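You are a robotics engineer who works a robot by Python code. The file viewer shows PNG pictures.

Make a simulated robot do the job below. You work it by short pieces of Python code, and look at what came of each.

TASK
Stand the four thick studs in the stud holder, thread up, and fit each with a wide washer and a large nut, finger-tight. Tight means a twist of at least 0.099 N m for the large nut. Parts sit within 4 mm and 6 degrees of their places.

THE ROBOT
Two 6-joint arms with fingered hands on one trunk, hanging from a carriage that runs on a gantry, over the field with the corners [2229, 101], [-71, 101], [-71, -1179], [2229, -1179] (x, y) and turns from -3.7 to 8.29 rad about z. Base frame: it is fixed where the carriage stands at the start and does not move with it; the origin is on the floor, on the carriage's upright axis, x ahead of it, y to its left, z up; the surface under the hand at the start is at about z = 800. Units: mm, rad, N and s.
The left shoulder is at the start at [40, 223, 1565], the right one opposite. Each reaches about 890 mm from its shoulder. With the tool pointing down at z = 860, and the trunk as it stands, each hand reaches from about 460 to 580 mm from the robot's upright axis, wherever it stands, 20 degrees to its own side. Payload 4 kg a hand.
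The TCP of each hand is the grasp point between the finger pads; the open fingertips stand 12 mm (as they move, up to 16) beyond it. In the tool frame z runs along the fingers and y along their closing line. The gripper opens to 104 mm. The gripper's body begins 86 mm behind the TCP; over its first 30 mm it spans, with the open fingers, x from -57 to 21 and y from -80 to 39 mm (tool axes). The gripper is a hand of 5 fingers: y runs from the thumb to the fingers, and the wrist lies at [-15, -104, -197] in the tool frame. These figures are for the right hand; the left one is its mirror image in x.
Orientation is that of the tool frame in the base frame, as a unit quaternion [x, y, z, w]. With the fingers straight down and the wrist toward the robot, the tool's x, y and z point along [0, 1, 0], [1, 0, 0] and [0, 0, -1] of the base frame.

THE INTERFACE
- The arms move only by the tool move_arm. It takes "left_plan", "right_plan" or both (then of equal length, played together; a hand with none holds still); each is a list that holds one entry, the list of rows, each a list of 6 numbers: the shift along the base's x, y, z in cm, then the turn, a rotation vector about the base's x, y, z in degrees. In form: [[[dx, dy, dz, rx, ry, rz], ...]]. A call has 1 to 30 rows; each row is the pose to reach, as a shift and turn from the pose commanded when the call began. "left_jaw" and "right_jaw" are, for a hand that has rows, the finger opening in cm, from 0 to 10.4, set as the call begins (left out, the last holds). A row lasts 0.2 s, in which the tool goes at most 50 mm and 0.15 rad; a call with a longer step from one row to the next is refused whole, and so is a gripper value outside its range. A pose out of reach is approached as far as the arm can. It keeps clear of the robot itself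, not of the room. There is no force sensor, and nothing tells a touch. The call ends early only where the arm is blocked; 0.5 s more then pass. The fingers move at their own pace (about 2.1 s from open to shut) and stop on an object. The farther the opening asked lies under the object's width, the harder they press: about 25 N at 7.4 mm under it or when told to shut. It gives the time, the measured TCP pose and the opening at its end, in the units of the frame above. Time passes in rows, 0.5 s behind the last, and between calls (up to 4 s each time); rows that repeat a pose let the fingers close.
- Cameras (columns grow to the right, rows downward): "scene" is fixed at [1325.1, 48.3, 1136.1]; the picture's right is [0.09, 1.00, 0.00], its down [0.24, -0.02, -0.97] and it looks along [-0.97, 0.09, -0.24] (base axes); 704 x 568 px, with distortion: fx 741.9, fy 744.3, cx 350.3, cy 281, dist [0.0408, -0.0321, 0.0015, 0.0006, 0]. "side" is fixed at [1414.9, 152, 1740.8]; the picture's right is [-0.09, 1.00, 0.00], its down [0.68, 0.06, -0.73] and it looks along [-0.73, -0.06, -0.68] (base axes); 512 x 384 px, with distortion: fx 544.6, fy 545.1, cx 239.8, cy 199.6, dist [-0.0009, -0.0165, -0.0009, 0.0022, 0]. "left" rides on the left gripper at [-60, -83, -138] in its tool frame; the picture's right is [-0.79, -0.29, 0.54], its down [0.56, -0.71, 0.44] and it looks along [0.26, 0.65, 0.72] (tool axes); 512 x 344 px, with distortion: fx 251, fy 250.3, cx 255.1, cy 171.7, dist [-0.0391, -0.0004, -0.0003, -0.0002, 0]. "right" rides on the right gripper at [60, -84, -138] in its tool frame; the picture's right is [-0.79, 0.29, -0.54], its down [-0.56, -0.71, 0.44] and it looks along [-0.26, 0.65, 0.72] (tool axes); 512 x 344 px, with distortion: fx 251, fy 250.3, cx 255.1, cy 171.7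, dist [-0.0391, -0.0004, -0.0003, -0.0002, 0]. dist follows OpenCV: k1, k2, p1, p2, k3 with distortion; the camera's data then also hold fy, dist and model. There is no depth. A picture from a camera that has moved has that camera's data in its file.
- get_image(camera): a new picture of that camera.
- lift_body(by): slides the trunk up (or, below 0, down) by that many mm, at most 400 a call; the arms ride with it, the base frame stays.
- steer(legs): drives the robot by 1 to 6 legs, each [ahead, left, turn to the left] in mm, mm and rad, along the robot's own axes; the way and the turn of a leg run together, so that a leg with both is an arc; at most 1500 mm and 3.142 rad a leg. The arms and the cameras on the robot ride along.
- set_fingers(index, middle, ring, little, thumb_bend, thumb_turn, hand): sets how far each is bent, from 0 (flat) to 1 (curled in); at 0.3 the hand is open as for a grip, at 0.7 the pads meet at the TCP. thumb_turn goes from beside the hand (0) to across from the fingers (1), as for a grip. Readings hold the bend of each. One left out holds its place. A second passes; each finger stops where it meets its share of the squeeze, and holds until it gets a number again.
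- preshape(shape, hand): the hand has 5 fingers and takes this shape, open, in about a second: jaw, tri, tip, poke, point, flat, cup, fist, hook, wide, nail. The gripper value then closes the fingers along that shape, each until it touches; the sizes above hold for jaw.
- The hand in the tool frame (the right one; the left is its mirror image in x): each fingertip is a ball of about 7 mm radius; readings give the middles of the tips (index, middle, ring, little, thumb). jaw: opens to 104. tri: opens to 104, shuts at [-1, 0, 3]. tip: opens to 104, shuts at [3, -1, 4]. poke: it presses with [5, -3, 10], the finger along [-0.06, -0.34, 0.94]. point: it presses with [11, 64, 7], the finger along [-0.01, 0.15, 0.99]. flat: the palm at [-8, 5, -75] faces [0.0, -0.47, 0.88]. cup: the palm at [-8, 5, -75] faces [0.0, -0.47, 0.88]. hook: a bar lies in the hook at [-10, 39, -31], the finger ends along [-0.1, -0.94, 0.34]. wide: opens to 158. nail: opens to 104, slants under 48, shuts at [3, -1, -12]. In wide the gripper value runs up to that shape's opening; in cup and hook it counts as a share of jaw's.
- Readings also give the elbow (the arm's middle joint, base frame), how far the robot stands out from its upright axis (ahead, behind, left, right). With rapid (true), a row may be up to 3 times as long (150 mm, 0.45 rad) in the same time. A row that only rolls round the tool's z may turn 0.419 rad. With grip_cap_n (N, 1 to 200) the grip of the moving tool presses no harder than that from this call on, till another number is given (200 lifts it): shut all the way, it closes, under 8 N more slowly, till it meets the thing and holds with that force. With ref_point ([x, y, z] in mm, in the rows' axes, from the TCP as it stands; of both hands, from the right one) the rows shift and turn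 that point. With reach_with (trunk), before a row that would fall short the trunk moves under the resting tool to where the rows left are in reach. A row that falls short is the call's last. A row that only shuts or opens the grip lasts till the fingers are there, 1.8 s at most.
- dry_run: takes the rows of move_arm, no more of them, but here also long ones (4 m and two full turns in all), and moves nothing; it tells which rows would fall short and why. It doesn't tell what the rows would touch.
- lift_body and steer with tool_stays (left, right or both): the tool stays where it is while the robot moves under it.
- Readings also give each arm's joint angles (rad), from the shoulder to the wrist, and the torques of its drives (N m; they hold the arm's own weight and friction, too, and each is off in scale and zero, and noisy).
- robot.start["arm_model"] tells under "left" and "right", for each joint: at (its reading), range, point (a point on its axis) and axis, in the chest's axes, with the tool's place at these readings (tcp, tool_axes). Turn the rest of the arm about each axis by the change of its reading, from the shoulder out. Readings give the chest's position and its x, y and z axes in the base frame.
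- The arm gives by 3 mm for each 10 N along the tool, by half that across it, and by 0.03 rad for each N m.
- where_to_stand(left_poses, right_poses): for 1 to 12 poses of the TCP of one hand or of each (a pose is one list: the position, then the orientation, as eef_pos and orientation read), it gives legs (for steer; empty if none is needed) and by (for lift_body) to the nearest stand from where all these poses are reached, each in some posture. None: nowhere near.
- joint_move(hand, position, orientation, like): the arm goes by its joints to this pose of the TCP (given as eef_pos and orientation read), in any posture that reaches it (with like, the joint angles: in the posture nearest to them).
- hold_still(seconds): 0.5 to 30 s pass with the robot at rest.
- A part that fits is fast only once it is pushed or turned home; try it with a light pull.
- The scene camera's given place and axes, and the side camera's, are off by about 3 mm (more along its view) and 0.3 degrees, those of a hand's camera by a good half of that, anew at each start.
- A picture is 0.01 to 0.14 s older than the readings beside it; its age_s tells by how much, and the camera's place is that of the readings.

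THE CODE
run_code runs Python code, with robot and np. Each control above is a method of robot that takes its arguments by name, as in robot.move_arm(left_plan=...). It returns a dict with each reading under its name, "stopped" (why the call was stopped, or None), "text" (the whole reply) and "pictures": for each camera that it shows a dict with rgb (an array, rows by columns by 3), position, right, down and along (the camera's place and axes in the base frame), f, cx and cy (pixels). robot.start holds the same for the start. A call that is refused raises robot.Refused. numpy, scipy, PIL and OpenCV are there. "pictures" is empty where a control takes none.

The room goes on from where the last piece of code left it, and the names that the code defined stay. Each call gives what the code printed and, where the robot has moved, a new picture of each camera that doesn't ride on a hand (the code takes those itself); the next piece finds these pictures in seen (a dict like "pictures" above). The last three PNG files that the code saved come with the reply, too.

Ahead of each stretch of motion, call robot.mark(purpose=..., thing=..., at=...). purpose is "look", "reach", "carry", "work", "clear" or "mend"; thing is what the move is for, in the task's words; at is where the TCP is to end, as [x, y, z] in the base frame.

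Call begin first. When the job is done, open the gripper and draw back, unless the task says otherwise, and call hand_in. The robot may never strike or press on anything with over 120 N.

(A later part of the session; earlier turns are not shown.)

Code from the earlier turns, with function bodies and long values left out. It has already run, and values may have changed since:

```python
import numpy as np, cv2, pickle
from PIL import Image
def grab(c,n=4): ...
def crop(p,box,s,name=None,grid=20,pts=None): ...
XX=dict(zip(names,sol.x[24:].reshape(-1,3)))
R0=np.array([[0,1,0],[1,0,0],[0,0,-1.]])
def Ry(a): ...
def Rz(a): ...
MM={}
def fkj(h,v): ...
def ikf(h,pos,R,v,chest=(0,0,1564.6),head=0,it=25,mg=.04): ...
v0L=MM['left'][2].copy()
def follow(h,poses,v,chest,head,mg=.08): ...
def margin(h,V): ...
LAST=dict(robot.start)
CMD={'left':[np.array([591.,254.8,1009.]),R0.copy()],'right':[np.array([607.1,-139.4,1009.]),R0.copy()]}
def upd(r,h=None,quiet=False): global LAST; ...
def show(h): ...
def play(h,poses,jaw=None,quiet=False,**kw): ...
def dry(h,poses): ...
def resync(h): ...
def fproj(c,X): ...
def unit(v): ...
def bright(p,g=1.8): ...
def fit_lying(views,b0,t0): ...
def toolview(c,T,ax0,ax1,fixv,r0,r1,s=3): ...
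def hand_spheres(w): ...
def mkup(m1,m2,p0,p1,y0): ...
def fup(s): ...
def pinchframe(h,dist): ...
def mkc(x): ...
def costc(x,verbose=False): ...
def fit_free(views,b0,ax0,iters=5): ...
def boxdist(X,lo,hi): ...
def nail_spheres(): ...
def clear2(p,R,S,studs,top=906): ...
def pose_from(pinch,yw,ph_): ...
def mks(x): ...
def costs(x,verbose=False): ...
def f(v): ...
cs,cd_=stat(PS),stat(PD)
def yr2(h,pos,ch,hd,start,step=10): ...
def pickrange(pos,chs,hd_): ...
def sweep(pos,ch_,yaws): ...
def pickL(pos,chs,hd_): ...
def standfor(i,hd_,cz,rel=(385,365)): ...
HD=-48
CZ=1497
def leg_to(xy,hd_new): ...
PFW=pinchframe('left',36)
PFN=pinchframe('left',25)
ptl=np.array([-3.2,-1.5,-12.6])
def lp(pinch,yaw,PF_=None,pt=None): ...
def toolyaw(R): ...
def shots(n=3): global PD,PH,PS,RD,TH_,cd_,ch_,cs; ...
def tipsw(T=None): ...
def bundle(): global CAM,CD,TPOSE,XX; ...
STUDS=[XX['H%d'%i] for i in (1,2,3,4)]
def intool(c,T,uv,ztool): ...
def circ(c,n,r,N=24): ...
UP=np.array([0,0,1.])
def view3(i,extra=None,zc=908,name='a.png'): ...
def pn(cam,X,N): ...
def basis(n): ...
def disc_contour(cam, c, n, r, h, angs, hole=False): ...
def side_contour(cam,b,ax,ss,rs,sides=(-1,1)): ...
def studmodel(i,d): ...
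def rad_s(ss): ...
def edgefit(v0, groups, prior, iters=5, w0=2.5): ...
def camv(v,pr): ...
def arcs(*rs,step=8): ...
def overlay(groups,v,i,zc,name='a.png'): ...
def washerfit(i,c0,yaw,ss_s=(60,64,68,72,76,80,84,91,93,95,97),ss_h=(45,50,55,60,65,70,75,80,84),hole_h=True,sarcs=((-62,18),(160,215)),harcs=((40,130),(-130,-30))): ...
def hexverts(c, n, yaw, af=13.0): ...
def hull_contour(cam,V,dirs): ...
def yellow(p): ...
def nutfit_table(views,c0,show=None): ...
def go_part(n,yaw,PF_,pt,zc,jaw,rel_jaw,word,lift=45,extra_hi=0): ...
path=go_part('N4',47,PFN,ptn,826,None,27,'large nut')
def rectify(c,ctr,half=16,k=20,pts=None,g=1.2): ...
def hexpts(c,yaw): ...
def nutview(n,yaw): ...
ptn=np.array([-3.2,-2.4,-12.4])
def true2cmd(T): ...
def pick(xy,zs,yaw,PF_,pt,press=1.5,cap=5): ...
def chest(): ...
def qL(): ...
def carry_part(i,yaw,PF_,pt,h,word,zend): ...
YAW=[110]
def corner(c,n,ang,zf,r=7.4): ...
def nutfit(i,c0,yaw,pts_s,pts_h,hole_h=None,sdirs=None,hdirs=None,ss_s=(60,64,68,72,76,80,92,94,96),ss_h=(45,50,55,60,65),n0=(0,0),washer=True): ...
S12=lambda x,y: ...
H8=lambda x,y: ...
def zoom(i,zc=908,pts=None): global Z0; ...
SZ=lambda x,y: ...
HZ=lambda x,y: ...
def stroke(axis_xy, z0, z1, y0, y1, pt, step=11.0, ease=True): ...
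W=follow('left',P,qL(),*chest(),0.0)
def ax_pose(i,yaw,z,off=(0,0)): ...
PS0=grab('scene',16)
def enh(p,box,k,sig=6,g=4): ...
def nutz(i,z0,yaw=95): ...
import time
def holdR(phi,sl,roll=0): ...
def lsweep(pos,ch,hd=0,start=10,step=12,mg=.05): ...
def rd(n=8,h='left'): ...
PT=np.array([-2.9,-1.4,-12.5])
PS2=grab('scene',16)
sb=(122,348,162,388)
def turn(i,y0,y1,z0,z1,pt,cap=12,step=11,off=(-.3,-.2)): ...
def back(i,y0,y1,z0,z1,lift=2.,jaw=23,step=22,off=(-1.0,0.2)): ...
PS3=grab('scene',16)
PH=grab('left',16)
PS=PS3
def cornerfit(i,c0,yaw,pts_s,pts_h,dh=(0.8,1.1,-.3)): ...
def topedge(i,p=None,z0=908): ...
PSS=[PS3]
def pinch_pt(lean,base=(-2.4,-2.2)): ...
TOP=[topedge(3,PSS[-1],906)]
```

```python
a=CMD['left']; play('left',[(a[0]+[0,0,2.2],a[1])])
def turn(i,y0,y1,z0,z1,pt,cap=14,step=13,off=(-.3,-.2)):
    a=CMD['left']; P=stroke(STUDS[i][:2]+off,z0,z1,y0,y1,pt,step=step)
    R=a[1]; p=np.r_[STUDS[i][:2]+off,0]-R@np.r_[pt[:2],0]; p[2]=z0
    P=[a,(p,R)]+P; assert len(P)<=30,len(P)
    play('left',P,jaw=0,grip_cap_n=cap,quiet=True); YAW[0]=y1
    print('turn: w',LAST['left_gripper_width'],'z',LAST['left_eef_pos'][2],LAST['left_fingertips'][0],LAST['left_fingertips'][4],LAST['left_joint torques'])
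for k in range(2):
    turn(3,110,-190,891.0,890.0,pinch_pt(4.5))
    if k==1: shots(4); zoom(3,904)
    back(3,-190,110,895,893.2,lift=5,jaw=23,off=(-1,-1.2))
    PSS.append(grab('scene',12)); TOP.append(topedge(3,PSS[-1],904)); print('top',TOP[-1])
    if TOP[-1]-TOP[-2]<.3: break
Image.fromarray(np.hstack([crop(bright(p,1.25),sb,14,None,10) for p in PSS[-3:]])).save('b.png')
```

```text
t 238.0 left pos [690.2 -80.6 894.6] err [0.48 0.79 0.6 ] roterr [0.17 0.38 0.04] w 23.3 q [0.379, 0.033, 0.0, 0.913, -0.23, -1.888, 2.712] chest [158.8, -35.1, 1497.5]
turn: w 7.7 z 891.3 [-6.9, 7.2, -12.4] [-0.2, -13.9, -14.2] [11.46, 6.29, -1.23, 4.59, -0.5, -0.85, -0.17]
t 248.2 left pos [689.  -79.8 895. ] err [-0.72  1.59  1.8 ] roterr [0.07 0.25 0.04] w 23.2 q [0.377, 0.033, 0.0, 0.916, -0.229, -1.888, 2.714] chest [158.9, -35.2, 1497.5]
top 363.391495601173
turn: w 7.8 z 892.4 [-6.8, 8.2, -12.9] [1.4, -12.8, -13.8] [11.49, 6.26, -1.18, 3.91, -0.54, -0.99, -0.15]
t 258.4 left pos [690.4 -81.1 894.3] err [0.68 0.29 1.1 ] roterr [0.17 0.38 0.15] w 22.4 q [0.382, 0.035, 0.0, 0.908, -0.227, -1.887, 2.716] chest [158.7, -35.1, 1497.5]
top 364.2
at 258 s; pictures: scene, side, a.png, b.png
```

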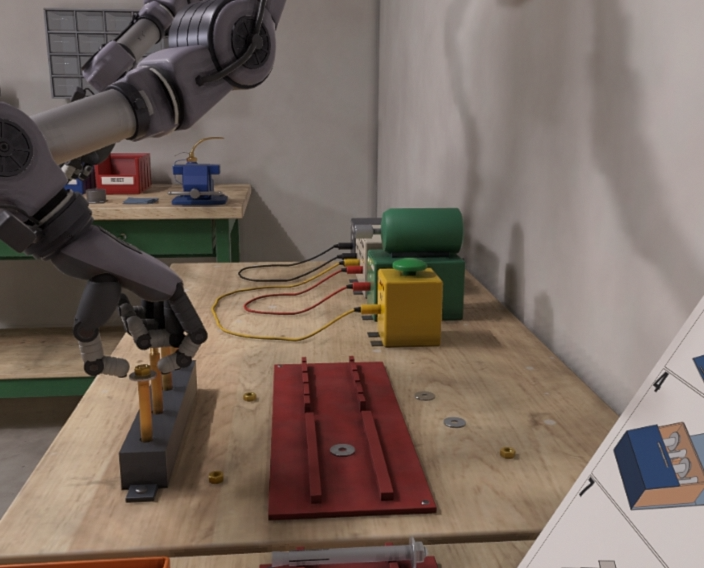

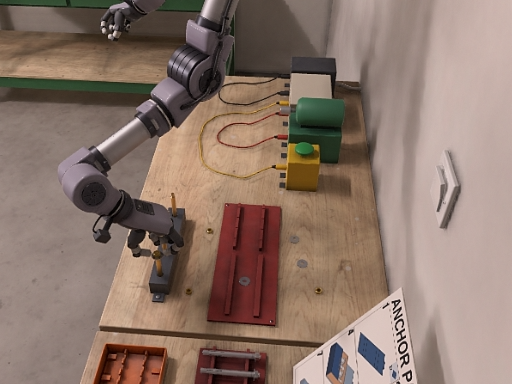

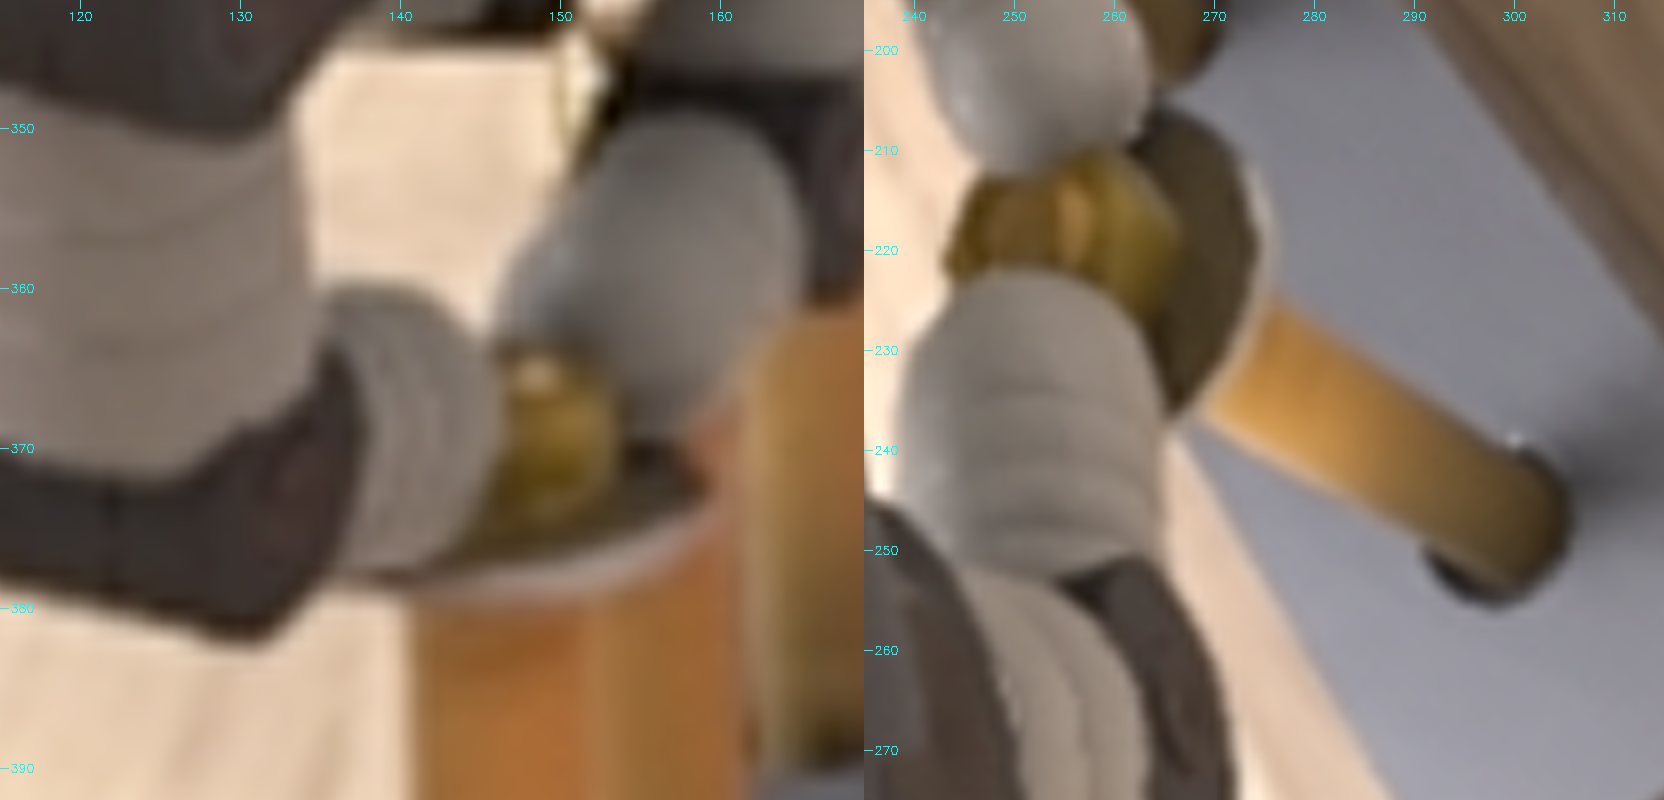

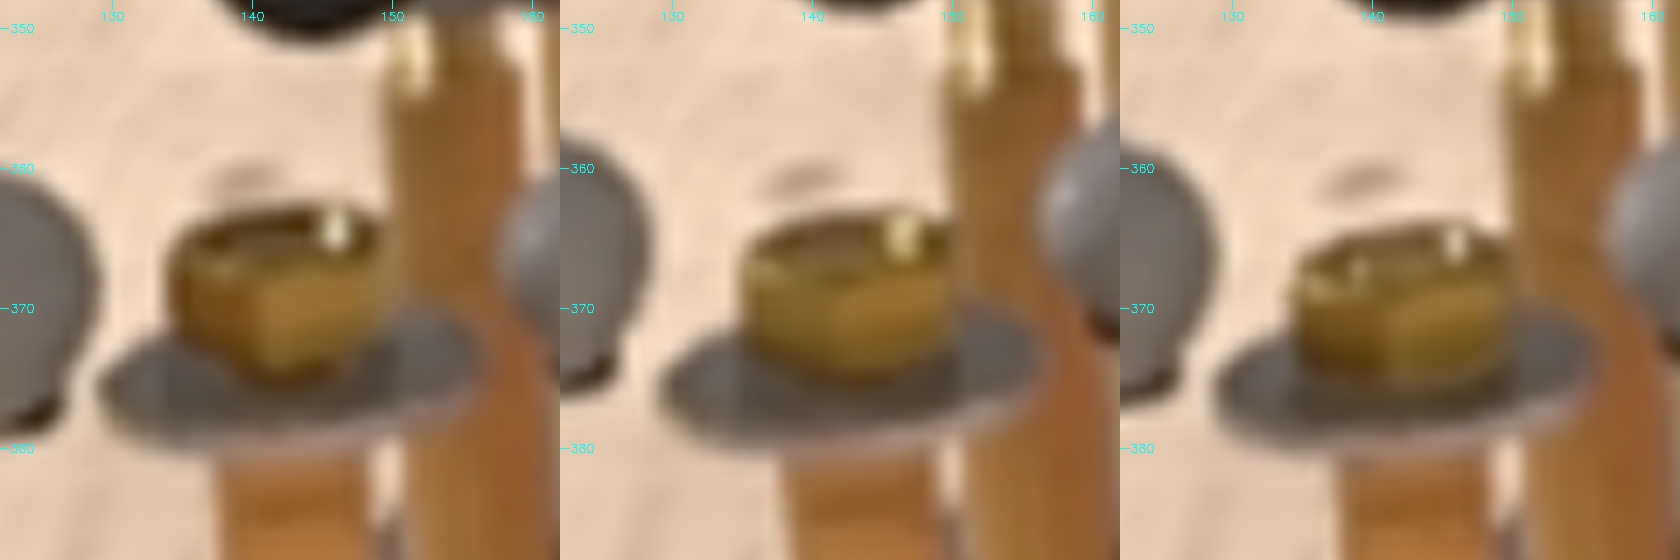

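```python
turn(3,110,-190,891.0,890.0,pinch_pt(4.5,(-2.9,-2.2)))
shots(4); zoom(3,904)
back(3,-190,110,895,893.0,lift=5,jaw=23,off=(-1,-1.0))
PSS.append(grab('scene',16)); shots(12)
def seatview(i,zt=903.8,yaw=95,name='b.png',xy=None):
    xy=STUDS[i][:2]+[-.4,.4] if xy is None else xy; u=fproj(cs,np.r_[xy,900])[0].astype(int); b_=(u[0]-18,u[1]-15,u[0]+18,u[1]+15)
    c=np.r_[xy,zt]; pts=np.vstack([[corner(c,UP,yaw+30+60*k,z) for k in range(6) for z in (.6,6.2)],circ(np.r_[xy,897],UP,12,24),circ(np.r_[xy,906],UP,3.1,8)])
    uh=fproj(ch_,np.r_[xy,900])[0].astype(int)
    Image.fromarray(np.hstack([crop(bright(PS,1.35),b_,20,None,5),crop(bright(PS,1.35),b_,20,None,5,pts=fproj(cs,pts)),crop(bright(PH,1.35),(uh[0]-22,uh[1]-25,uh[0]+22,uh[1]+25),12,None,5)])).save(name)
seatview(3)
```

```text
turn: w 7.9 z 892.6 [-6.8, 8.0, -12.3] [0.3, -14.1, -14.1] [11.23, 6.09, -1.34, 4.11, -0.4, -0.26, -0.21]
t 268.9 left pos [690.7 -79.5 894.1] err [0.98 1.69 1.1 ] roterr [0.09 0.13 0.28] w 23.1 q [0.379, 0.035, 0.0, 0.909, -0.227, -1.883, 2.717] chest [158.8, -35.2, 1497.5]
at 269 s; pictures: scene, side, a.png, b.png
```

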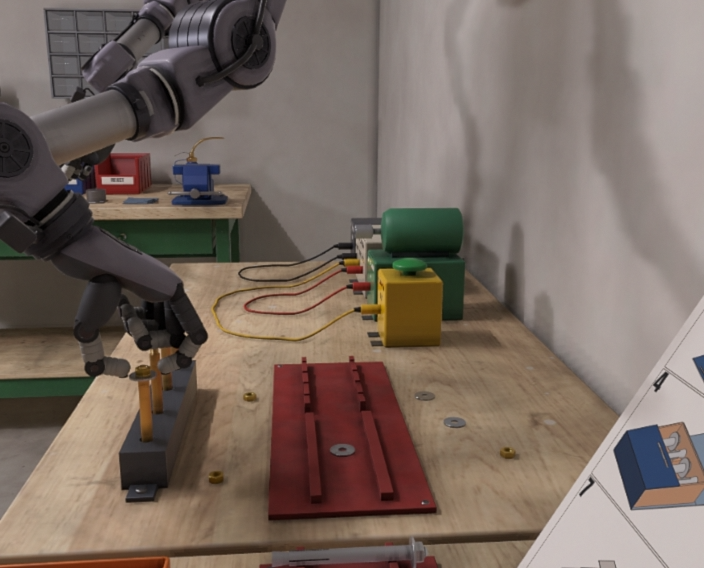

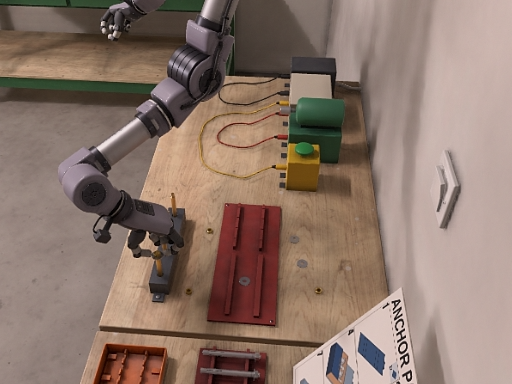

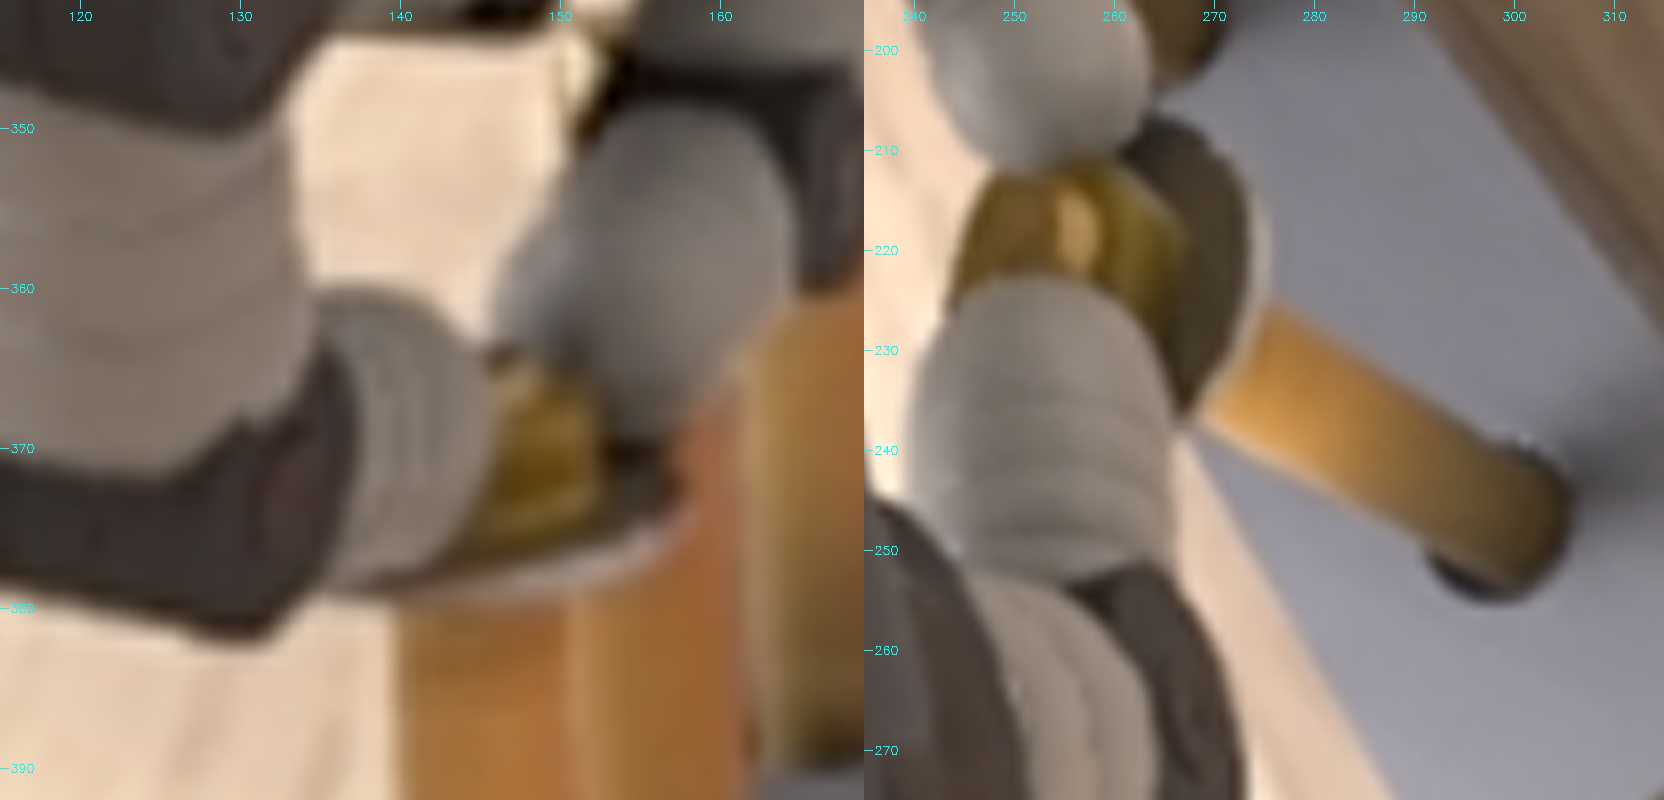

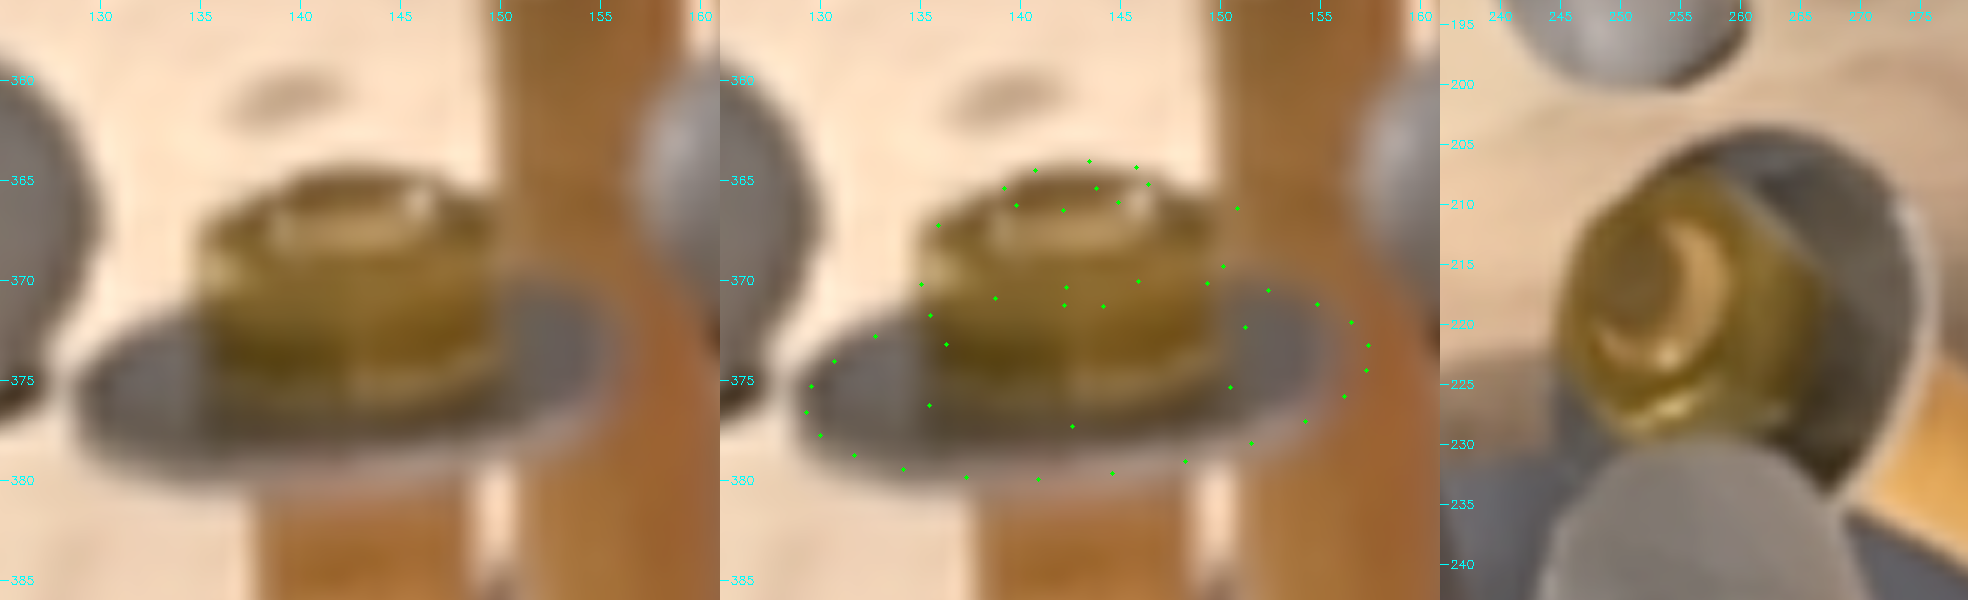

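```python
PHb=PH
turn(3,110,-190,891.0,890.0,pinch_pt(5.5,(-2.9,-2.2)),cap=22,step=12)
shots(6); zoom(3,904); print(TH_[0],tipsw())
```

```text
turn: w 6.7 z 894.5 [-6.7, 8.4, -11.9] [-0.3, -13.5, -12.6] [10.42, 5.41, -0.91, 3.46, -0.44, -0.72, -0.23]
[688.39 -81.66 893.49] [[681.27 -73.49 905.31]
 [701.73 -83.58 906.12]]
at 275 s; pictures: scene, side, a.png
```

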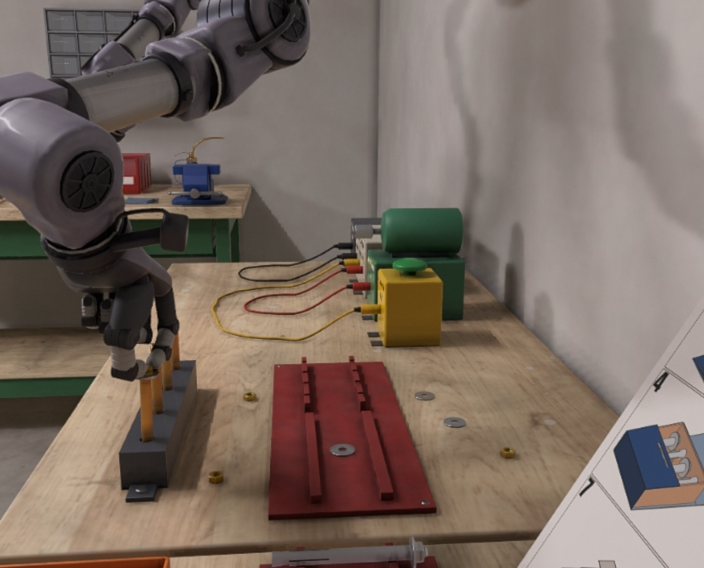

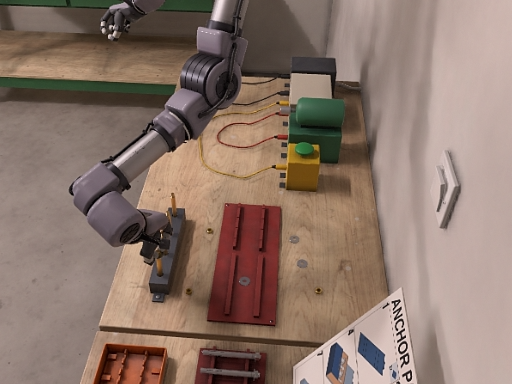

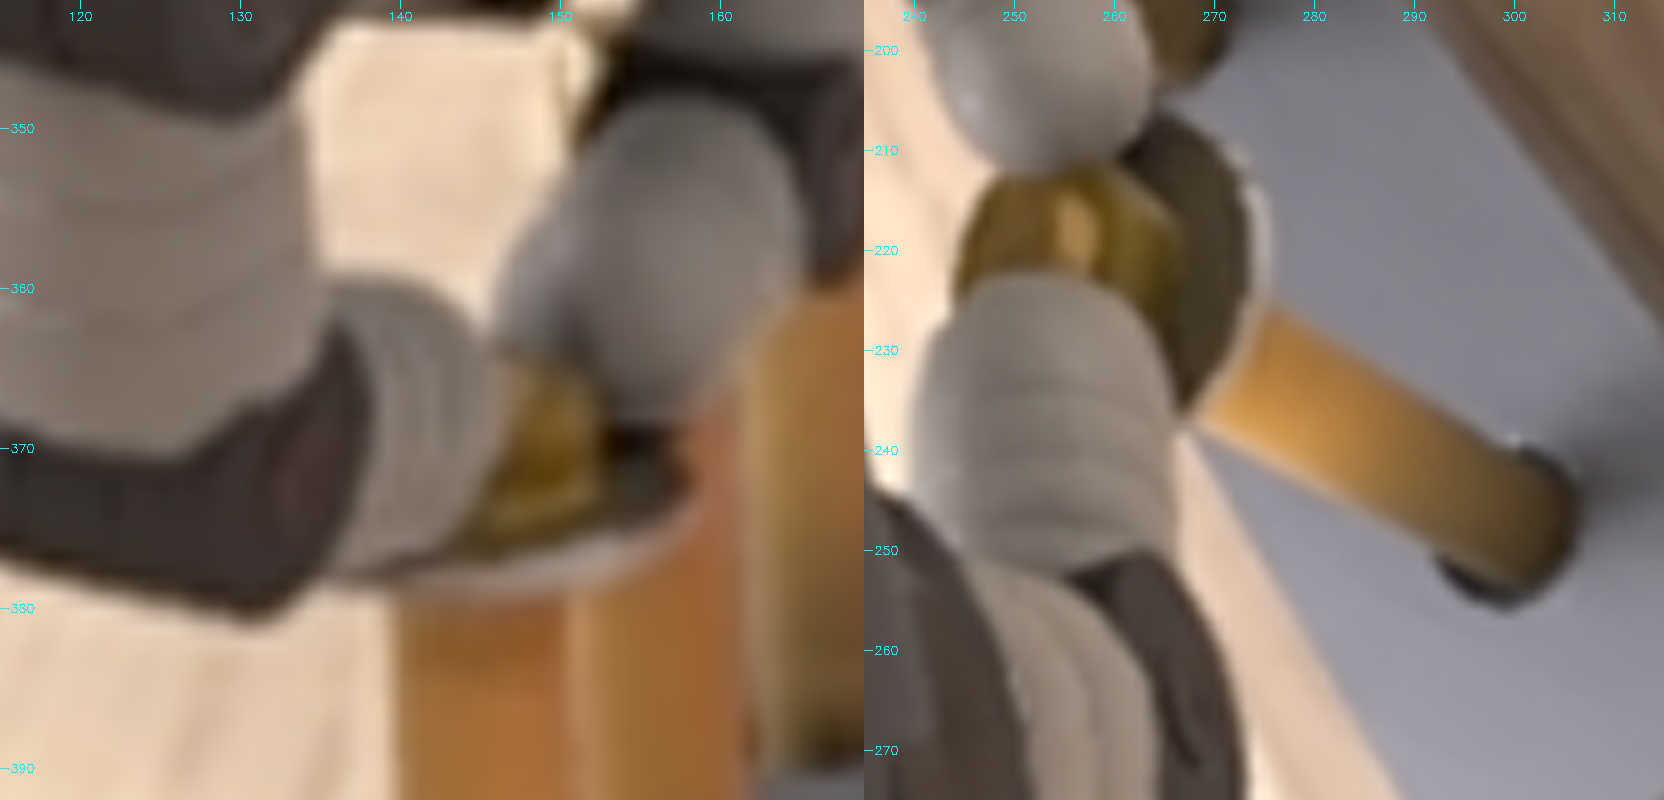

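```python
SR=np.array([-2.,0,1.])   # stud axis point in right tool frame
def rhold(stud,phi,sl,zz=862,roll=0):
    R=holdR(phi,sl,roll); return (np.r_[stud[:2],zz]-R@SR,R)
def rik(p,R,ch,hd=0,seeds=None):
    best=None
    for s in (seeds or [[.3,-.1,1.2,1.5,-1.4,0],[.3,-.1,1.2,-1.5,-1.4,0],[.3,-.1,1.2,1.5,1.4,0],[.3,-.1,1.2,-1.5,1.4,0]]):
        v,e=ikf('right',p,R,s,ch,np.radians(hd),40,.015)
        if e<1 and v[2]>.3: 
            if best is None or margin('right',v)>margin('right',best): best=v
    return best
t=time.time(); RES=[]
for cz in (1340,1380,1420,1460):
    for rx in (300,350,400,450,500):
        for ry in (60,80,100):
            o=lsweep([rx,ry,893],(0,0,cz),start=-75,step=7.5,mg=.02)
            if o is None: continue
            ok=[(ph,sl) for ph in (100,110,120,130) for sl in (10,25) if rik(*rhold(np.array([rx,ry]),ph,sl),(0,0,cz)) is not None]
            if ok: print(cz,rx,ry,(min(o),max(o)),max(o)-min(o),ok)
print(time.time()-t)
```

```text
0.758155345916748
at 275 s; pictures: none, as the robot has not moved
```

```python
def lsweep2(pos,ch,start=-80,step=7.5,mg=.02,Rt=np.eye(3),pt=PT):
    def pose(a):
        R=Rz(a)@R0@Rt; return np.array([pos[0],pos[1],905.5])-R@pt,R
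    v=None
    for s in ([.3,0,1.2,.8,-1.2,-1],[.3,-.1,1.5,1.2,-1.4,-1.5],v0L):
        v,e=ikf('left',*pose(start),s,ch,0,80,mg)
        if e<1: break
    if e>1: return None
    out={start:v}
    for sg in(-1,1):
        w=v.copy();a=start
        while abs(a-start)<300:
            w2,e=ikf('left',*pose(a+sg*step),w,ch,0,25,mg)
            if e>1 or np.abs(w2-w).max()>.5 or w2[2]<.25: break
            w=w2;a+=sg*step; out[a]=w
    return dict(sorted(out.items()))
for cz in (1540,1480,1420,1360):
    print('cz',cz)
    for rx in (250,330,410,490,570):
        row=[]
        for ry in (60,90,120,150,180,220):
            o=lsweep2([rx,ry],(0,0,cz))
            row.append('   None   ' if o is None else '%4d..%4d'%(min(o),max(o)))
        print(rx,row)
# extreme wrist y
rg=MM['left'][3]
for q3 in (.1,.5,1,1.5,2):
    p,R,J,ps=fkj('left',[.3,-.17,q3,0,0,0]); w=p+R@[15,-104,-197]; print(q3,w,ps[2])
```

```text
cz 1540
250 ['   None   ', '   None   ', ' -87.. -80', '-125.. -42', '-147.. -27', '-170..  -5']
330 ['   None   ', '   None   ', '-110.. -65', '-132.. -42', '-155.. -20', '-170..   2']
410 ['   None   ', '   None   ', '-125.. -57', '-147.. -35', '-162.. -20', '-170..   2']
490 ['   None   ', ' -95.. -72', ' -95.. -50', ' -95.. -27', ' -95.. -12', ' -95..  17']
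570 ['   None   ', '   None   ', '   None   ', '   None   ', '   None   ', '   None   ']
cz 1480
250 ['   None   ', '   None   ', '   None   ', '-117.. -57', '-125.. -35', '-125.. -12']
330 ['   None   ', '   None   ', '   None   ', '-125.. -50', '-125.. -27', '-125..  -5']
410 ['   None   ', '   None   ', '-110.. -65', '-140.. -42', '-147.. -27', '-140..  -5']
490 ['   None   ', '   None   ', '-132.. -57', '-132.. -35', '-132.. -20', '-132..   2']
570 ['   None   ', ' -80.. -65', ' -80.. -42', ' -80.. -27', ' -80.. -12', ' -80..  17']
cz 1420
250 ['   None   ', '   None   ', '   None   ', '-102.. -65', '-110.. -35', '-110.. -12']
330 ['   None   ', '   None   ', '   None   ', '-102.. -57', '-102.. -35', '-110.. -12']
410 ['   None   ', '   None   ', '   None   ', '-110.. -50', '-110.. -27', '-110..  -5']
490 ['   None   ', '   None   ', '-117.. -65', '-140.. -42', '-162.. -27', '-140..  -5']
570 ['   None   ', '-102.. -80', '-102.. -50', '-102.. -35', '-102.. -20', ' -95..  10']
cz 1360
250 ['   None   ', '   None   ', '   None   ', ' -87.. -72', ' -95.. -42', '-102.. -20']
330 ['   None   ', '   None   ', '   None   ', ' -87.. -65', ' -95.. -42', '-102.. -12']
410 ['   None   ', '   None   ', '   None   ', ' -95.. -57', ' -95.. -35', ' -95.. -12']
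490 ['   None   ', '   None   ', '-110.. -72', '-102.. -50', '-102.. -27', '-102..  -5']
570 ['   None   ', '   None   ', '-125.. -57', '-125.. -35', '-125.. -20', '-117..   2']
0.1 [ 263.7   173.87 -617.47] [ 169.2   164.71 -315.07]
0.5 [ 371.97  178.08 -558.31] [ 169.2   164.71 -315.07]
1 [ 461.43  193.9  -434.28] [ 169.2   164.71 -315.07]
1.5 [ 480.1   217.68 -283.54] [ 169.2   164.71 -315.07]
2 [ 423.42  243.61 -143.  ] [ 169.2   164.71 -315.07]
at 275 s; pictures: none, as the robot has not moved
```

```python
PINCH=unit(np.array([-7.0,22.0,1.3]))    # thumb -> index, left tool frame, nail shape shut on the nut
PM=np.array([-3.3,-2.6,-13.2])
def lpose(xy,z,pyaw,alpha):
    # pinch line level, pointing (thumb->index) at world yaw pyaw; hand leaned by alpha about it (little finger side up)
    e2=PINCH; e3=unit(np.array([0,0,1.])-e2*e2[2]); e1=np.cross(e2,e3); F=np.c_[e1,e2,e3]
    R=Rz(pyaw)@R0@Ry(alpha)@F.T
    return np.r_[xy[:2],z]-R@PM,R
p,R=lpose([0,0],0,0,60); print('little',R@[50,20,-47]+p,'wrist',R@[15,-104,-197]+p,'cam',R@[-60,-84,-138]+p)
def lsw(xy,ch,alpha,start,step=5,mg=.02,hd=0):
    best=None
    for s in ([.3,-.1,1.,1.3,-1.4,-1],[.3,-.1,1.,1.3,-1.4,1],[.3,-.1,1.,-1.3,1.4,-1],[.3,-.1,1.,-1.3,1.4,1.5]):
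        v,e=ikf('left',*lpose(xy,905,start,alpha),s,ch,np.radians(hd),60,mg)
        if e>1: continue
        out={start:v}
        for sg in(-1,1):
            w=v.copy();a=start
            while abs(a-start)<200:
                w2,e=ikf('left',*lpose(xy,905,a+sg*step,alpha),w,ch,np.radians(hd),25,mg)
                if e>1 or np.abs(w2-w).max()>.4 or w2[2]<.25: break
                w=w2;a+=sg*step; out[a]=w
        if best is None or len(out)>len(best): best=dict(sorted(out.items()))
    return best
for al in (60,-60):
    p,R=lpose([0,0],0,0,al); w=R@[15,-104,-197]+p; print(al,w,90-np.degrees(np.arctan2(w[1],w[0])))
```

```text
little [ 3.47 -0.67 66.94] wrist [-112.35 -160.6    77.36] cam [ -67.3  -144.33   -7.56]
60 [-112.35 -160.6    77.36] 214.97417071565462
-60 [-112.35  147.3   100.41] -37.333856557474746
at 275 s; pictures: none, as the robot has not moved
```

```python
t=time.time(); RES=[]
for cz in (1240,1300,1360,1420):
    for rx in (380,450,520,590):
        for ry in (10,25,40):
            ok=[(ph,sl) for ph in (105,118,130) for sl in (8,) if rik(*rhold(np.array([rx,ry]),ph,sl),(0,0,cz)) is not None]
            if not ok: continue
            row=[]
            for al,st in ((-50,-42),(-70,-35),(50,220),(70,212)):
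                o=lsw([rx,ry],(0,0,cz),al,st)
                row.append(None if o is None else (min(o),max(o),max(o)-min(o)))
            print(cz,rx,ry,[o_[0] for o_ in ok],row)
print(time.time()-t)
```

```text
1240 380 10 [105, 118, 130] [None, (-40, 10, 50), (205, 250, 45), (197, 247, 50)]
1240 380 25 [105, 118, 130] [None, (-40, 15, 55), (205, 260, 55), (197, 252, 55)]
1240 380 40 [105, 118, 130] [None, (-40, 20, 60), (205, 265, 60), (197, 257, 60)]
1240 450 10 [105, 118, 130] [None, (-35, 10, 45), (200, 255, 55), (197, 252, 55)]
1240 450 25 [105, 118, 130] [None, (-35, 20, 55), (200, 265, 65), (197, 257, 60)]
1240 450 40 [105, 118, 130] [None, (-35, 25, 60), (200, 270, 70), (197, 262, 65)]
1240 520 10 [105, 118, 130] [None, (-75, -25, 50), (195, 260, 65), (192, 252, 60)]
1240 520 25 [105, 118, 130] [None, (-75, -20, 55), (195, 265, 70), (197, 262, 65)]
1240 520 40 [105, 118, 130] [(-67, -42, 25), (-75, -10, 65), (200, 275, 75), (197, 267, 70)]
1240 590 10 [105, 118] [None, (-50, -20, 30), (200, 265, 65), (207, 257, 50)]
1240 590 25 [105, 118] [(-67, -42, 25), (-50, -15, 35), (200, 270, 70), (207, 262, 55)]
1240 590 40 [105, 118] [(-67, -32, 35), (-50, -5, 45), (200, 280, 80), (207, 267, 60)]
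1300 380 10 [105, 118, 130] [None, None, (200, 250, 50), (197, 247, 50)]
1300 380 25 [105, 118, 130] [None, (-60, -25, 35), (200, 260, 60), (197, 252, 55)]
1300 380 40 [105, 118, 130] [None, (-60, -15, 45), (200, 265, 65), (197, 257, 60)]
1300 450 10 [105, 118, 130] [None, (-65, -30, 35), (195, 255, 60), (192, 252, 60)]
1300 450 25 [105, 118, 130] [None, (-65, -20, 45), (195, 265, 70), (197, 257, 60)]
1300 450 40 [105, 118, 130] [None, (-65, -15, 50), (195, 270, 75), (197, 262, 65)]
1300 520 10 [105, 118] [None, (-65, -20, 45), (185, 260, 75), (197, 252, 55)]
1300 520 25 [105, 118] [(-77, -42, 35), (-65, -15, 50), (185, 270, 85), (197, 257, 60)]
1300 520 40 [105, 118] [(-77, -37, 40), (-65, -10, 55), (185, 275, 90), (197, 262, 65)]
1300 590 10 [105] [(-52, -37, 15), (-40, -15, 25), (210, 265, 55), (212, 257, 45)]
1300 590 25 [105] [(-57, -37, 20), (-40, -10, 30), (210, 275, 65), (212, 262, 50)]
1300 590 40 [105] [(-57, -27, 30), (-40, -5, 35), (210, 280, 70), (212, 267, 55)]
1360 380 10 [105, 118, 130] [(-97, -42, 55), (-60, -30, 30), (190, 255, 65), (192, 247, 55)]
1360 380 25 [105, 118, 130] [(-92, -42, 50), (-70, -20, 50), (195, 260, 65), (192, 252, 60)]
1360 380 40 [105, 118, 130] [(-92, -42, 50), (-70, -10, 60), (195, 265, 70), (192, 257, 65)]
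1360 450 10 [105, 118, 130] [(-97, -37, 60), (-70, -25, 45), (185, 260, 75), (187, 252, 65)]
1360 450 25 [105, 118, 130] [(-97, -37, 60), (-75, -15, 60), (185, 265, 80), (187, 257, 70)]
1360 450 40 [105, 118, 130] [(-97, -37, 60), (-75, -10, 65), (190, 270, 80), (192, 262, 70)]
1360 520 10 [105] [(-67, -37, 30), (-50, -15, 35), (200, 260, 60), (202, 247, 45)]
1360 520 25 [105] [(-67, -32, 35), (-50, -10, 40), (200, 270, 70), (202, 252, 50)]
1360 520 40 [105] [(-72, -32, 40), (-50, -5, 45), (200, 275, 75), (202, 257, 55)]
1420 380 10 [105, 118, 130] [(-107, -27, 80), (-75, 5, 80), (180, 255, 75), (182, 247, 65)]
1420 380 25 [105, 118, 130] [(-112, -27, 85), (-75, 10, 85), (185, 260, 75), (182, 252, 70)]
1420 380 40 [105, 118, 130] [(-117, -27, 90), (-80, -5, 75), (185, 265, 80), (187, 257, 70)]
1420 450 10 [105] [(-77, -27, 50), (-60, -15, 45), (190, 260, 70), (202, 252, 50)]
1420 450 25 [105] [(-77, -27, 50), (-60, -10, 50), (190, 265, 75), (202, 257, 55)]
1420 450 40 [105] [(-77, -27, 50), (-60, 0, 60), (190, 270, 80), (202, 262, 60)]
11.82155704498291
at 275 s; pictures: none, as the robot has not moved
```

```python
def chk_stand(ch,hd,i,parts):
    P=stroke(STUDS[i][:2],893,893,110,-190,PT,step=12)
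    v,e=ikf('left',*ax_pose(i,110,900),[.37,.03,.92,-.23,-1.89,2.71],ch,np.radians(hd),60,0)
    W=follow('left',P,v,ch,np.radians(hd),0.0) if e<1 else None
    v2,e2=ikf('left',*ax_pose(i,110,925),v,ch,np.radians(hd),60,0)
    print('stud',i,'hover',round(e2,1),np.round(v2,2),'stroke',None if W is None else (np.round(W.min(0),2),np.round(W.max(0),2)))
    for n in parts:
        ok=[]
        for yw in range(-210,121,15):
            for s in ([.3,.1,1.,-.4,-1.2,1.],[.3,.3,1.,.8,-1.2,-1.5],[.3,.1,1.,-.4,-1.7,2.4]):
                v,e=ikf('left',*lp([XX[n][0],XX[n][1],805],yw,PFN,ptn),s,ch,np.radians(hd),50,.03)
                if e<1 and v[2]>.3 and v[4]<0: ok.append(yw); break
        print('  ',n,ok)
ch0,hd0=chest(); hd0=np.degrees(hd0)
chk_stand(ch0,hd0,2,['W1','N1','N3','W3'])
for dx in (-60,-120,-150,-180):
    print(dx); 
    for i in {-60:(2,1),-120:(1,0),-150:(1,0),-180:(0,)}[dx]: chk_stand(ch0+[dx,0,0],hd0,i,['W1','N1','N3','W3','W4','N2'] if i=={-60:2,-120:1,-150:1,-180:0}[dx] else [])
```

```text
stud 2 hover 18.3 [ 0.2  -0.05  1.27 -0.31 -2.01  2.7 ] stroke (array([-0.35, -0.14,  1.16, -0.81, -1.99, -2.5 ]), array([ 0.25,  0.41,  1.78,  1.04, -0.76,  2.64]))
   W1 [-195, -180, -165, -150, -135, -120, -105, -90, -75, -60, -45, -30, -15, 0, 15, 30, 45, 60, 75, 90, 105, 120]
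   N1 [-135, -120, -105, -90, -75, -60, -45, -30, -15, 0, 15, 30, 45, 60, 75]
   N3 [-90, -75, -60, -45, -15, 0, 15, 30, 45, 60, 75, 90, 105, 120]
   W3 [-210, -195, -180, -165, -150, -135, -120, -105, -90, -75, -60, -15, 0, 15, 30, 45, 60, 75, 90, 105]
-60
stud 2 hover 0.0 [ 0.34  0.04  1.07 -0.24 -2.    2.68] stroke (array([-0.23, -0.04,  0.86, -0.69, -1.91, -2.63]), array([ 0.46,  0.46,  1.65,  1.1 , -0.76,  2.62]))
   W1 [-105, -90, -75, -60, -45, -30, -15, 0, 15, 30, 45, 60, 75, 90]
   N1 [-90, -75, -60, -45, -30, -15, 0, 15, 30, 45]
   N3 [-60, -45, -30, 0, 15, 30, 45, 60, 75, 90]
   W3 [-120, -105, -90, -75, -60, -45, -15, 0, 15, 30, 45, 60, 75, 90, 105, 120]
   W4 [-210, -195, -180, -165, -150, -135, -120, -105, -90, -75, -60, -30, -15, 0, 15, 30, 45, 60, 75, 90, 105]
   N2 [-210, -195, -180, -165, -150, -135, -120, -105, -90, -75, -60, -45, -30, -15, 0, 15, 30, 45, 60, 75, 90, 105]
stud 1 hover 18.3 [ 0.2  -0.05  1.27 -0.31 -2.01  2.7 ] stroke (array([-0.35, -0.14,  1.16, -0.8 , -1.99, -2.5 ]), array([ 0.25,  0.41,  1.78,  1.04, -0.76,  2.64]))
-120
stud 1 hover 0.0 [ 0.34  0.04  1.07 -0.24 -2.    2.68] stroke (array([-0.23, -0.04,  0.86, -0.69, -1.91, -2.63]), array([ 0.46,  0.46,  1.65,  1.1 , -0.76,  2.62]))
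   W1 [-75, -60, -45, -30, -15, 0, 15, 30, 45, 60]
   N1 [-60, -45, -30, -15, 0, 15]
   N3 [-30, -15, 0, 15, 30, 45, 60]
   W3 [-75, -60, -45, -30, -15, 0, 15, 30, 45, 60, 75, 90, 105]
   W4 [-195, -180, -165, -150, -135, -120, -105, -90, -75, -60, -45, -15, 0, 15, 30, 45, 60, 75, 90, 105, 120]
   N2 [-210, -195, -180, -165, -150, -135, -120, -105, -90, -75, -60, -45, -30, -15, 0, 15, 30, 45, 60, 75, 90, 105]
stud 0 hover 18.3 [ 0.2  -0.05  1.27 -0.31 -2.01  2.7 ] stroke (array([-0.35, -0.14,  1.16, -0.81, -1.99, -2.5 ]), array([ 0.25,  0.41,  1.78,  1.04, -0.76,  2.64]))
-150
stud 1 hover 0.0 [ 0.43  0.08  0.94 -0.21 -1.95  2.67] stroke (array([-0.17,  0.01,  0.54, -0.65, -1.8 , -2.74]), array([ 0.63,  0.48,  1.57,  1.12, -0.76,  2.61]))
   W1 [-60, -45, -30, -15, 0, 15, 30, 45]
   N1 []
   N3 [-15, 0, 15, 30]
   W3 [-60, -45, -30, -15, 0, 15, 30, 45, 60, 75, 90]
   W4 [-120, -105, -90, -75, -60, -45, -15, 0, 15, 30, 45, 60, 75, 90, 105, 120]
   N2 [-165, -150, -135, -120, -105, -90, -75, -60, -45, -30, -15, 0, 15, 30, 45, 60, 75, 90, 105]
stud 0 hover 10.2 [ 0.27 -0.01  1.18 -0.27 -2.01  2.69] stroke (array([-0.29, -0.09,  1.06, -0.75, -1.96, -2.55]), array([ 0.34,  0.44,  1.71,  1.07, -0.76,  2.63]))
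-180
stud 0 hover 0.0 [ 0.34  0.04  1.07 -0.24 -2.    2.68] stroke (array([-0.23, -0.04,  0.86, -0.69, -1.91, -2.63]), array([ 0.46,  0.46,  1.65,  1.1 , -0.76,  2.62]))
   W1 [-45, -30, -15, 0, 15]
   N1 []
   N3 []
   W3 [-45, -30, -15, 0, 15, 30, 45, 60]
   W4 [-90, -75, -60, -45, -15, 0, 15, 30, 45, 60, 75, 90, 105]
   N2 [-135, -120, -105, -90, -75, -60, -45, -30, -15, 0, 15, 30, 45, 60, 75, 90]
at 275 s; pictures: none, as the robot has not moved
```

```python
a=CMD['left']; b=ax_pose(3,-190,897); g=ax_pose(3,-172,920)
robot.mark(purpose='clear',thing='large nut',at=g[0].tolist())
P=[(a[0]+[0,0,2],a[1]),b,ax_pose(3,-186,906),ax_pose(3,-179,915),g]; print(dry('left',P).split('\n')[0])
play('left',P,jaw=24); YAW[0]=-172
shots(8); seatview(3)
print(HD,CZ,standfor(2,HD,CZ),leg_to(standfor(2,HD,CZ),HD))
```

```text
every row is in reach
t 276.8 left pos [692.1 -84.3 921. ] err [-0.84 -0.72  1.  ] roterr [-0.01  0.16  0.28] w 24.5 q [0.346, 0.316, 0.0, 1.127, 0.789, -1.922, -2.243] chest [158.7, -35.1, 1497.5]
-48 1497 [ 105.08  -38.72 1497.  ] ([-33.57299708605429, -41.96283835488425, -0.018129585435573636], array([158.7, -35.1]), np.float64(-0.8196284555217046))
at 277 s; pictures: scene, side, b.png
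```

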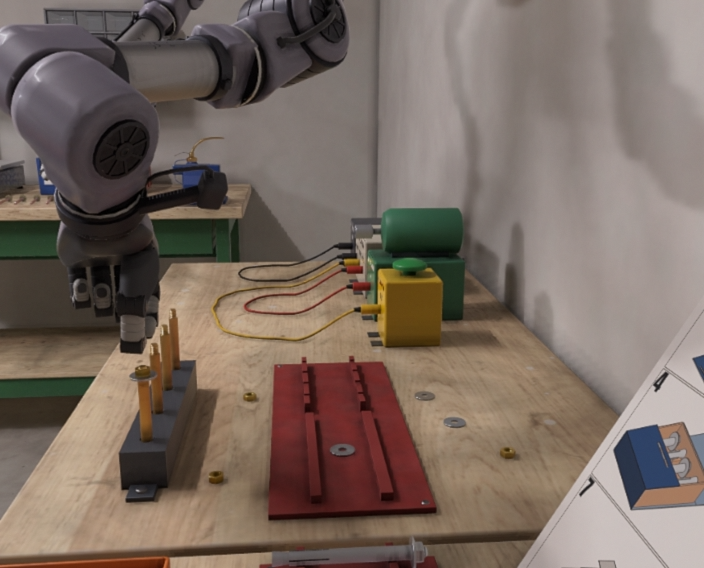

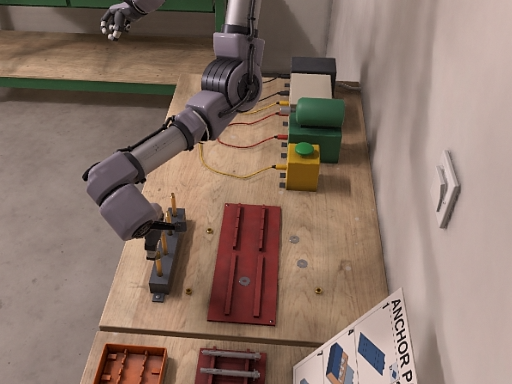

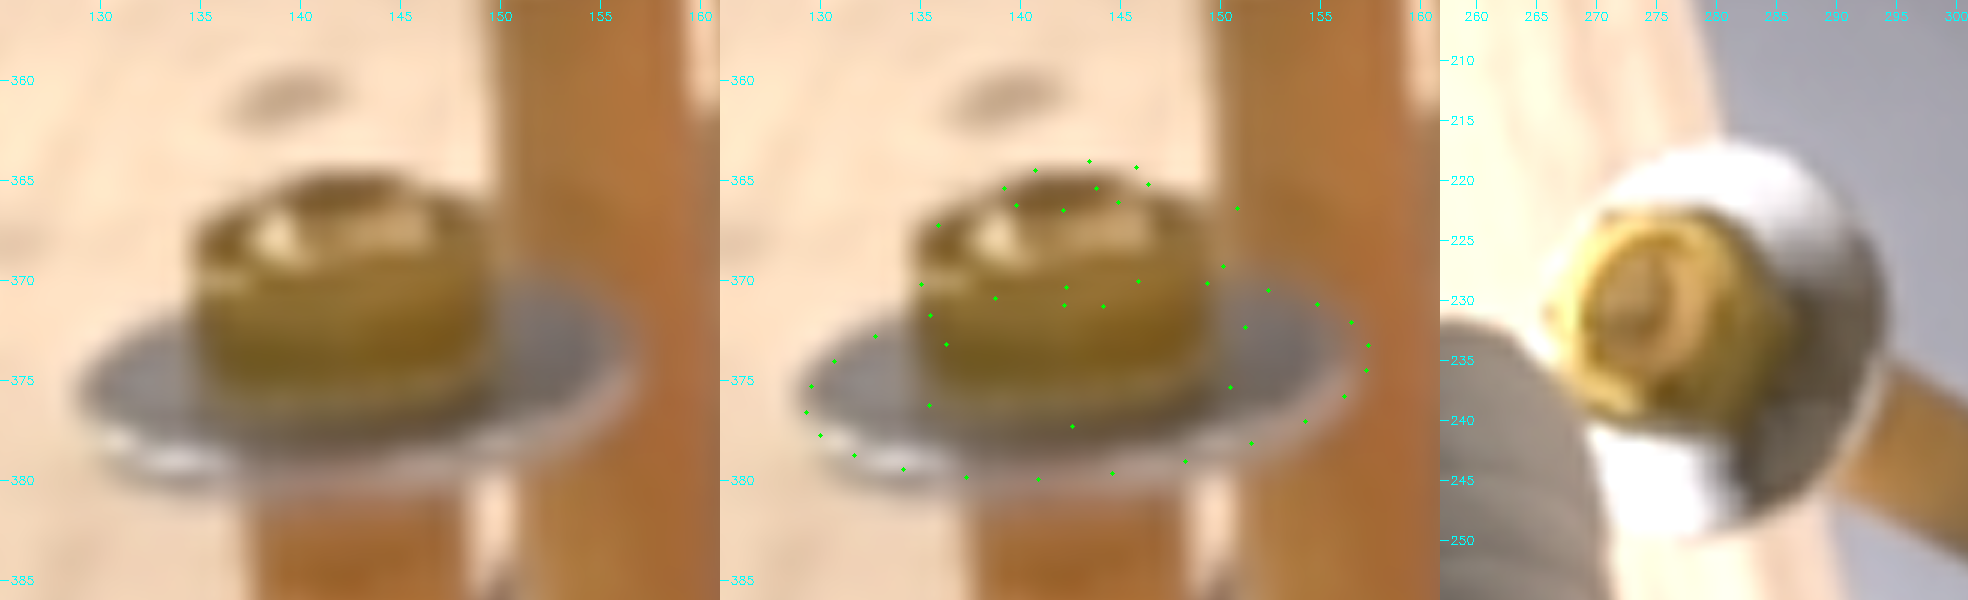

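```python
HD=-47
robot.mark(purpose='reach',thing='wide washer',at=[XX['W1'][0],XX['W1'][1],800.])
leg,_,_=leg_to(np.array([158.8-67,-35.1]),HD); print(leg)
upd(robot.steer(legs=[leg])); resync('left'); print(LAST['chest position'],np.degrees(chest()[1])); show('left')
CMD['left'][1]=Rz(toolyaw(CMD['left'][1]))@R0 if False else CMD['left'][1]
path=go_part('W1',0,PFW,ptl,805.7+7.2+20,34,None,'wide washer',lift=15)
W=follow('left',path,qL(),*chest(),0.0); print(None if W is None else np.round(W[::3],2)); print(np.round([p for p,R in path][::3]))
```

```text
[-45.64223323118716, -48.912132607920974, -0.0006762929156303166]
[93.0, -35.3, 1498.3] -46.96125127021979
t 278.0 left pos [625.6 -84.2 920.2] err [0. 0. 0.] roterr [0. 0. 0.] w 24.6 q [0.349, 0.316, 0.0, 1.122, 0.791, -1.922, -2.248] chest [93.0, -35.3, 1498.3]
27 [23, 29, 33, 37, 37, 37, 38, 39, 42, 44, 48, 51, 54, 59, 66, 70, 74, 81, 78, 74, 68, 61, 55, 47, 37, 18, 5] every row is in reach
Traceback (most recent call last):
  File "code134", line 6, in <module>
    path=go_part('W1',0,PFW,ptl,805.7+7.2+20,34,None,'wide washer',lift=15)
  File "code88", line 12, in go_part
    assert txt.startswith('every') and min(cl[2:])>8 and len(path)<=30
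           ^^^^^^^^^^^^^^^^^^^^^^^^^^^^^^^^^^^^^^^^^^^^^^^^^^^^^^^^^^^
AssertionError
at 278 s; pictures: scene, side
```

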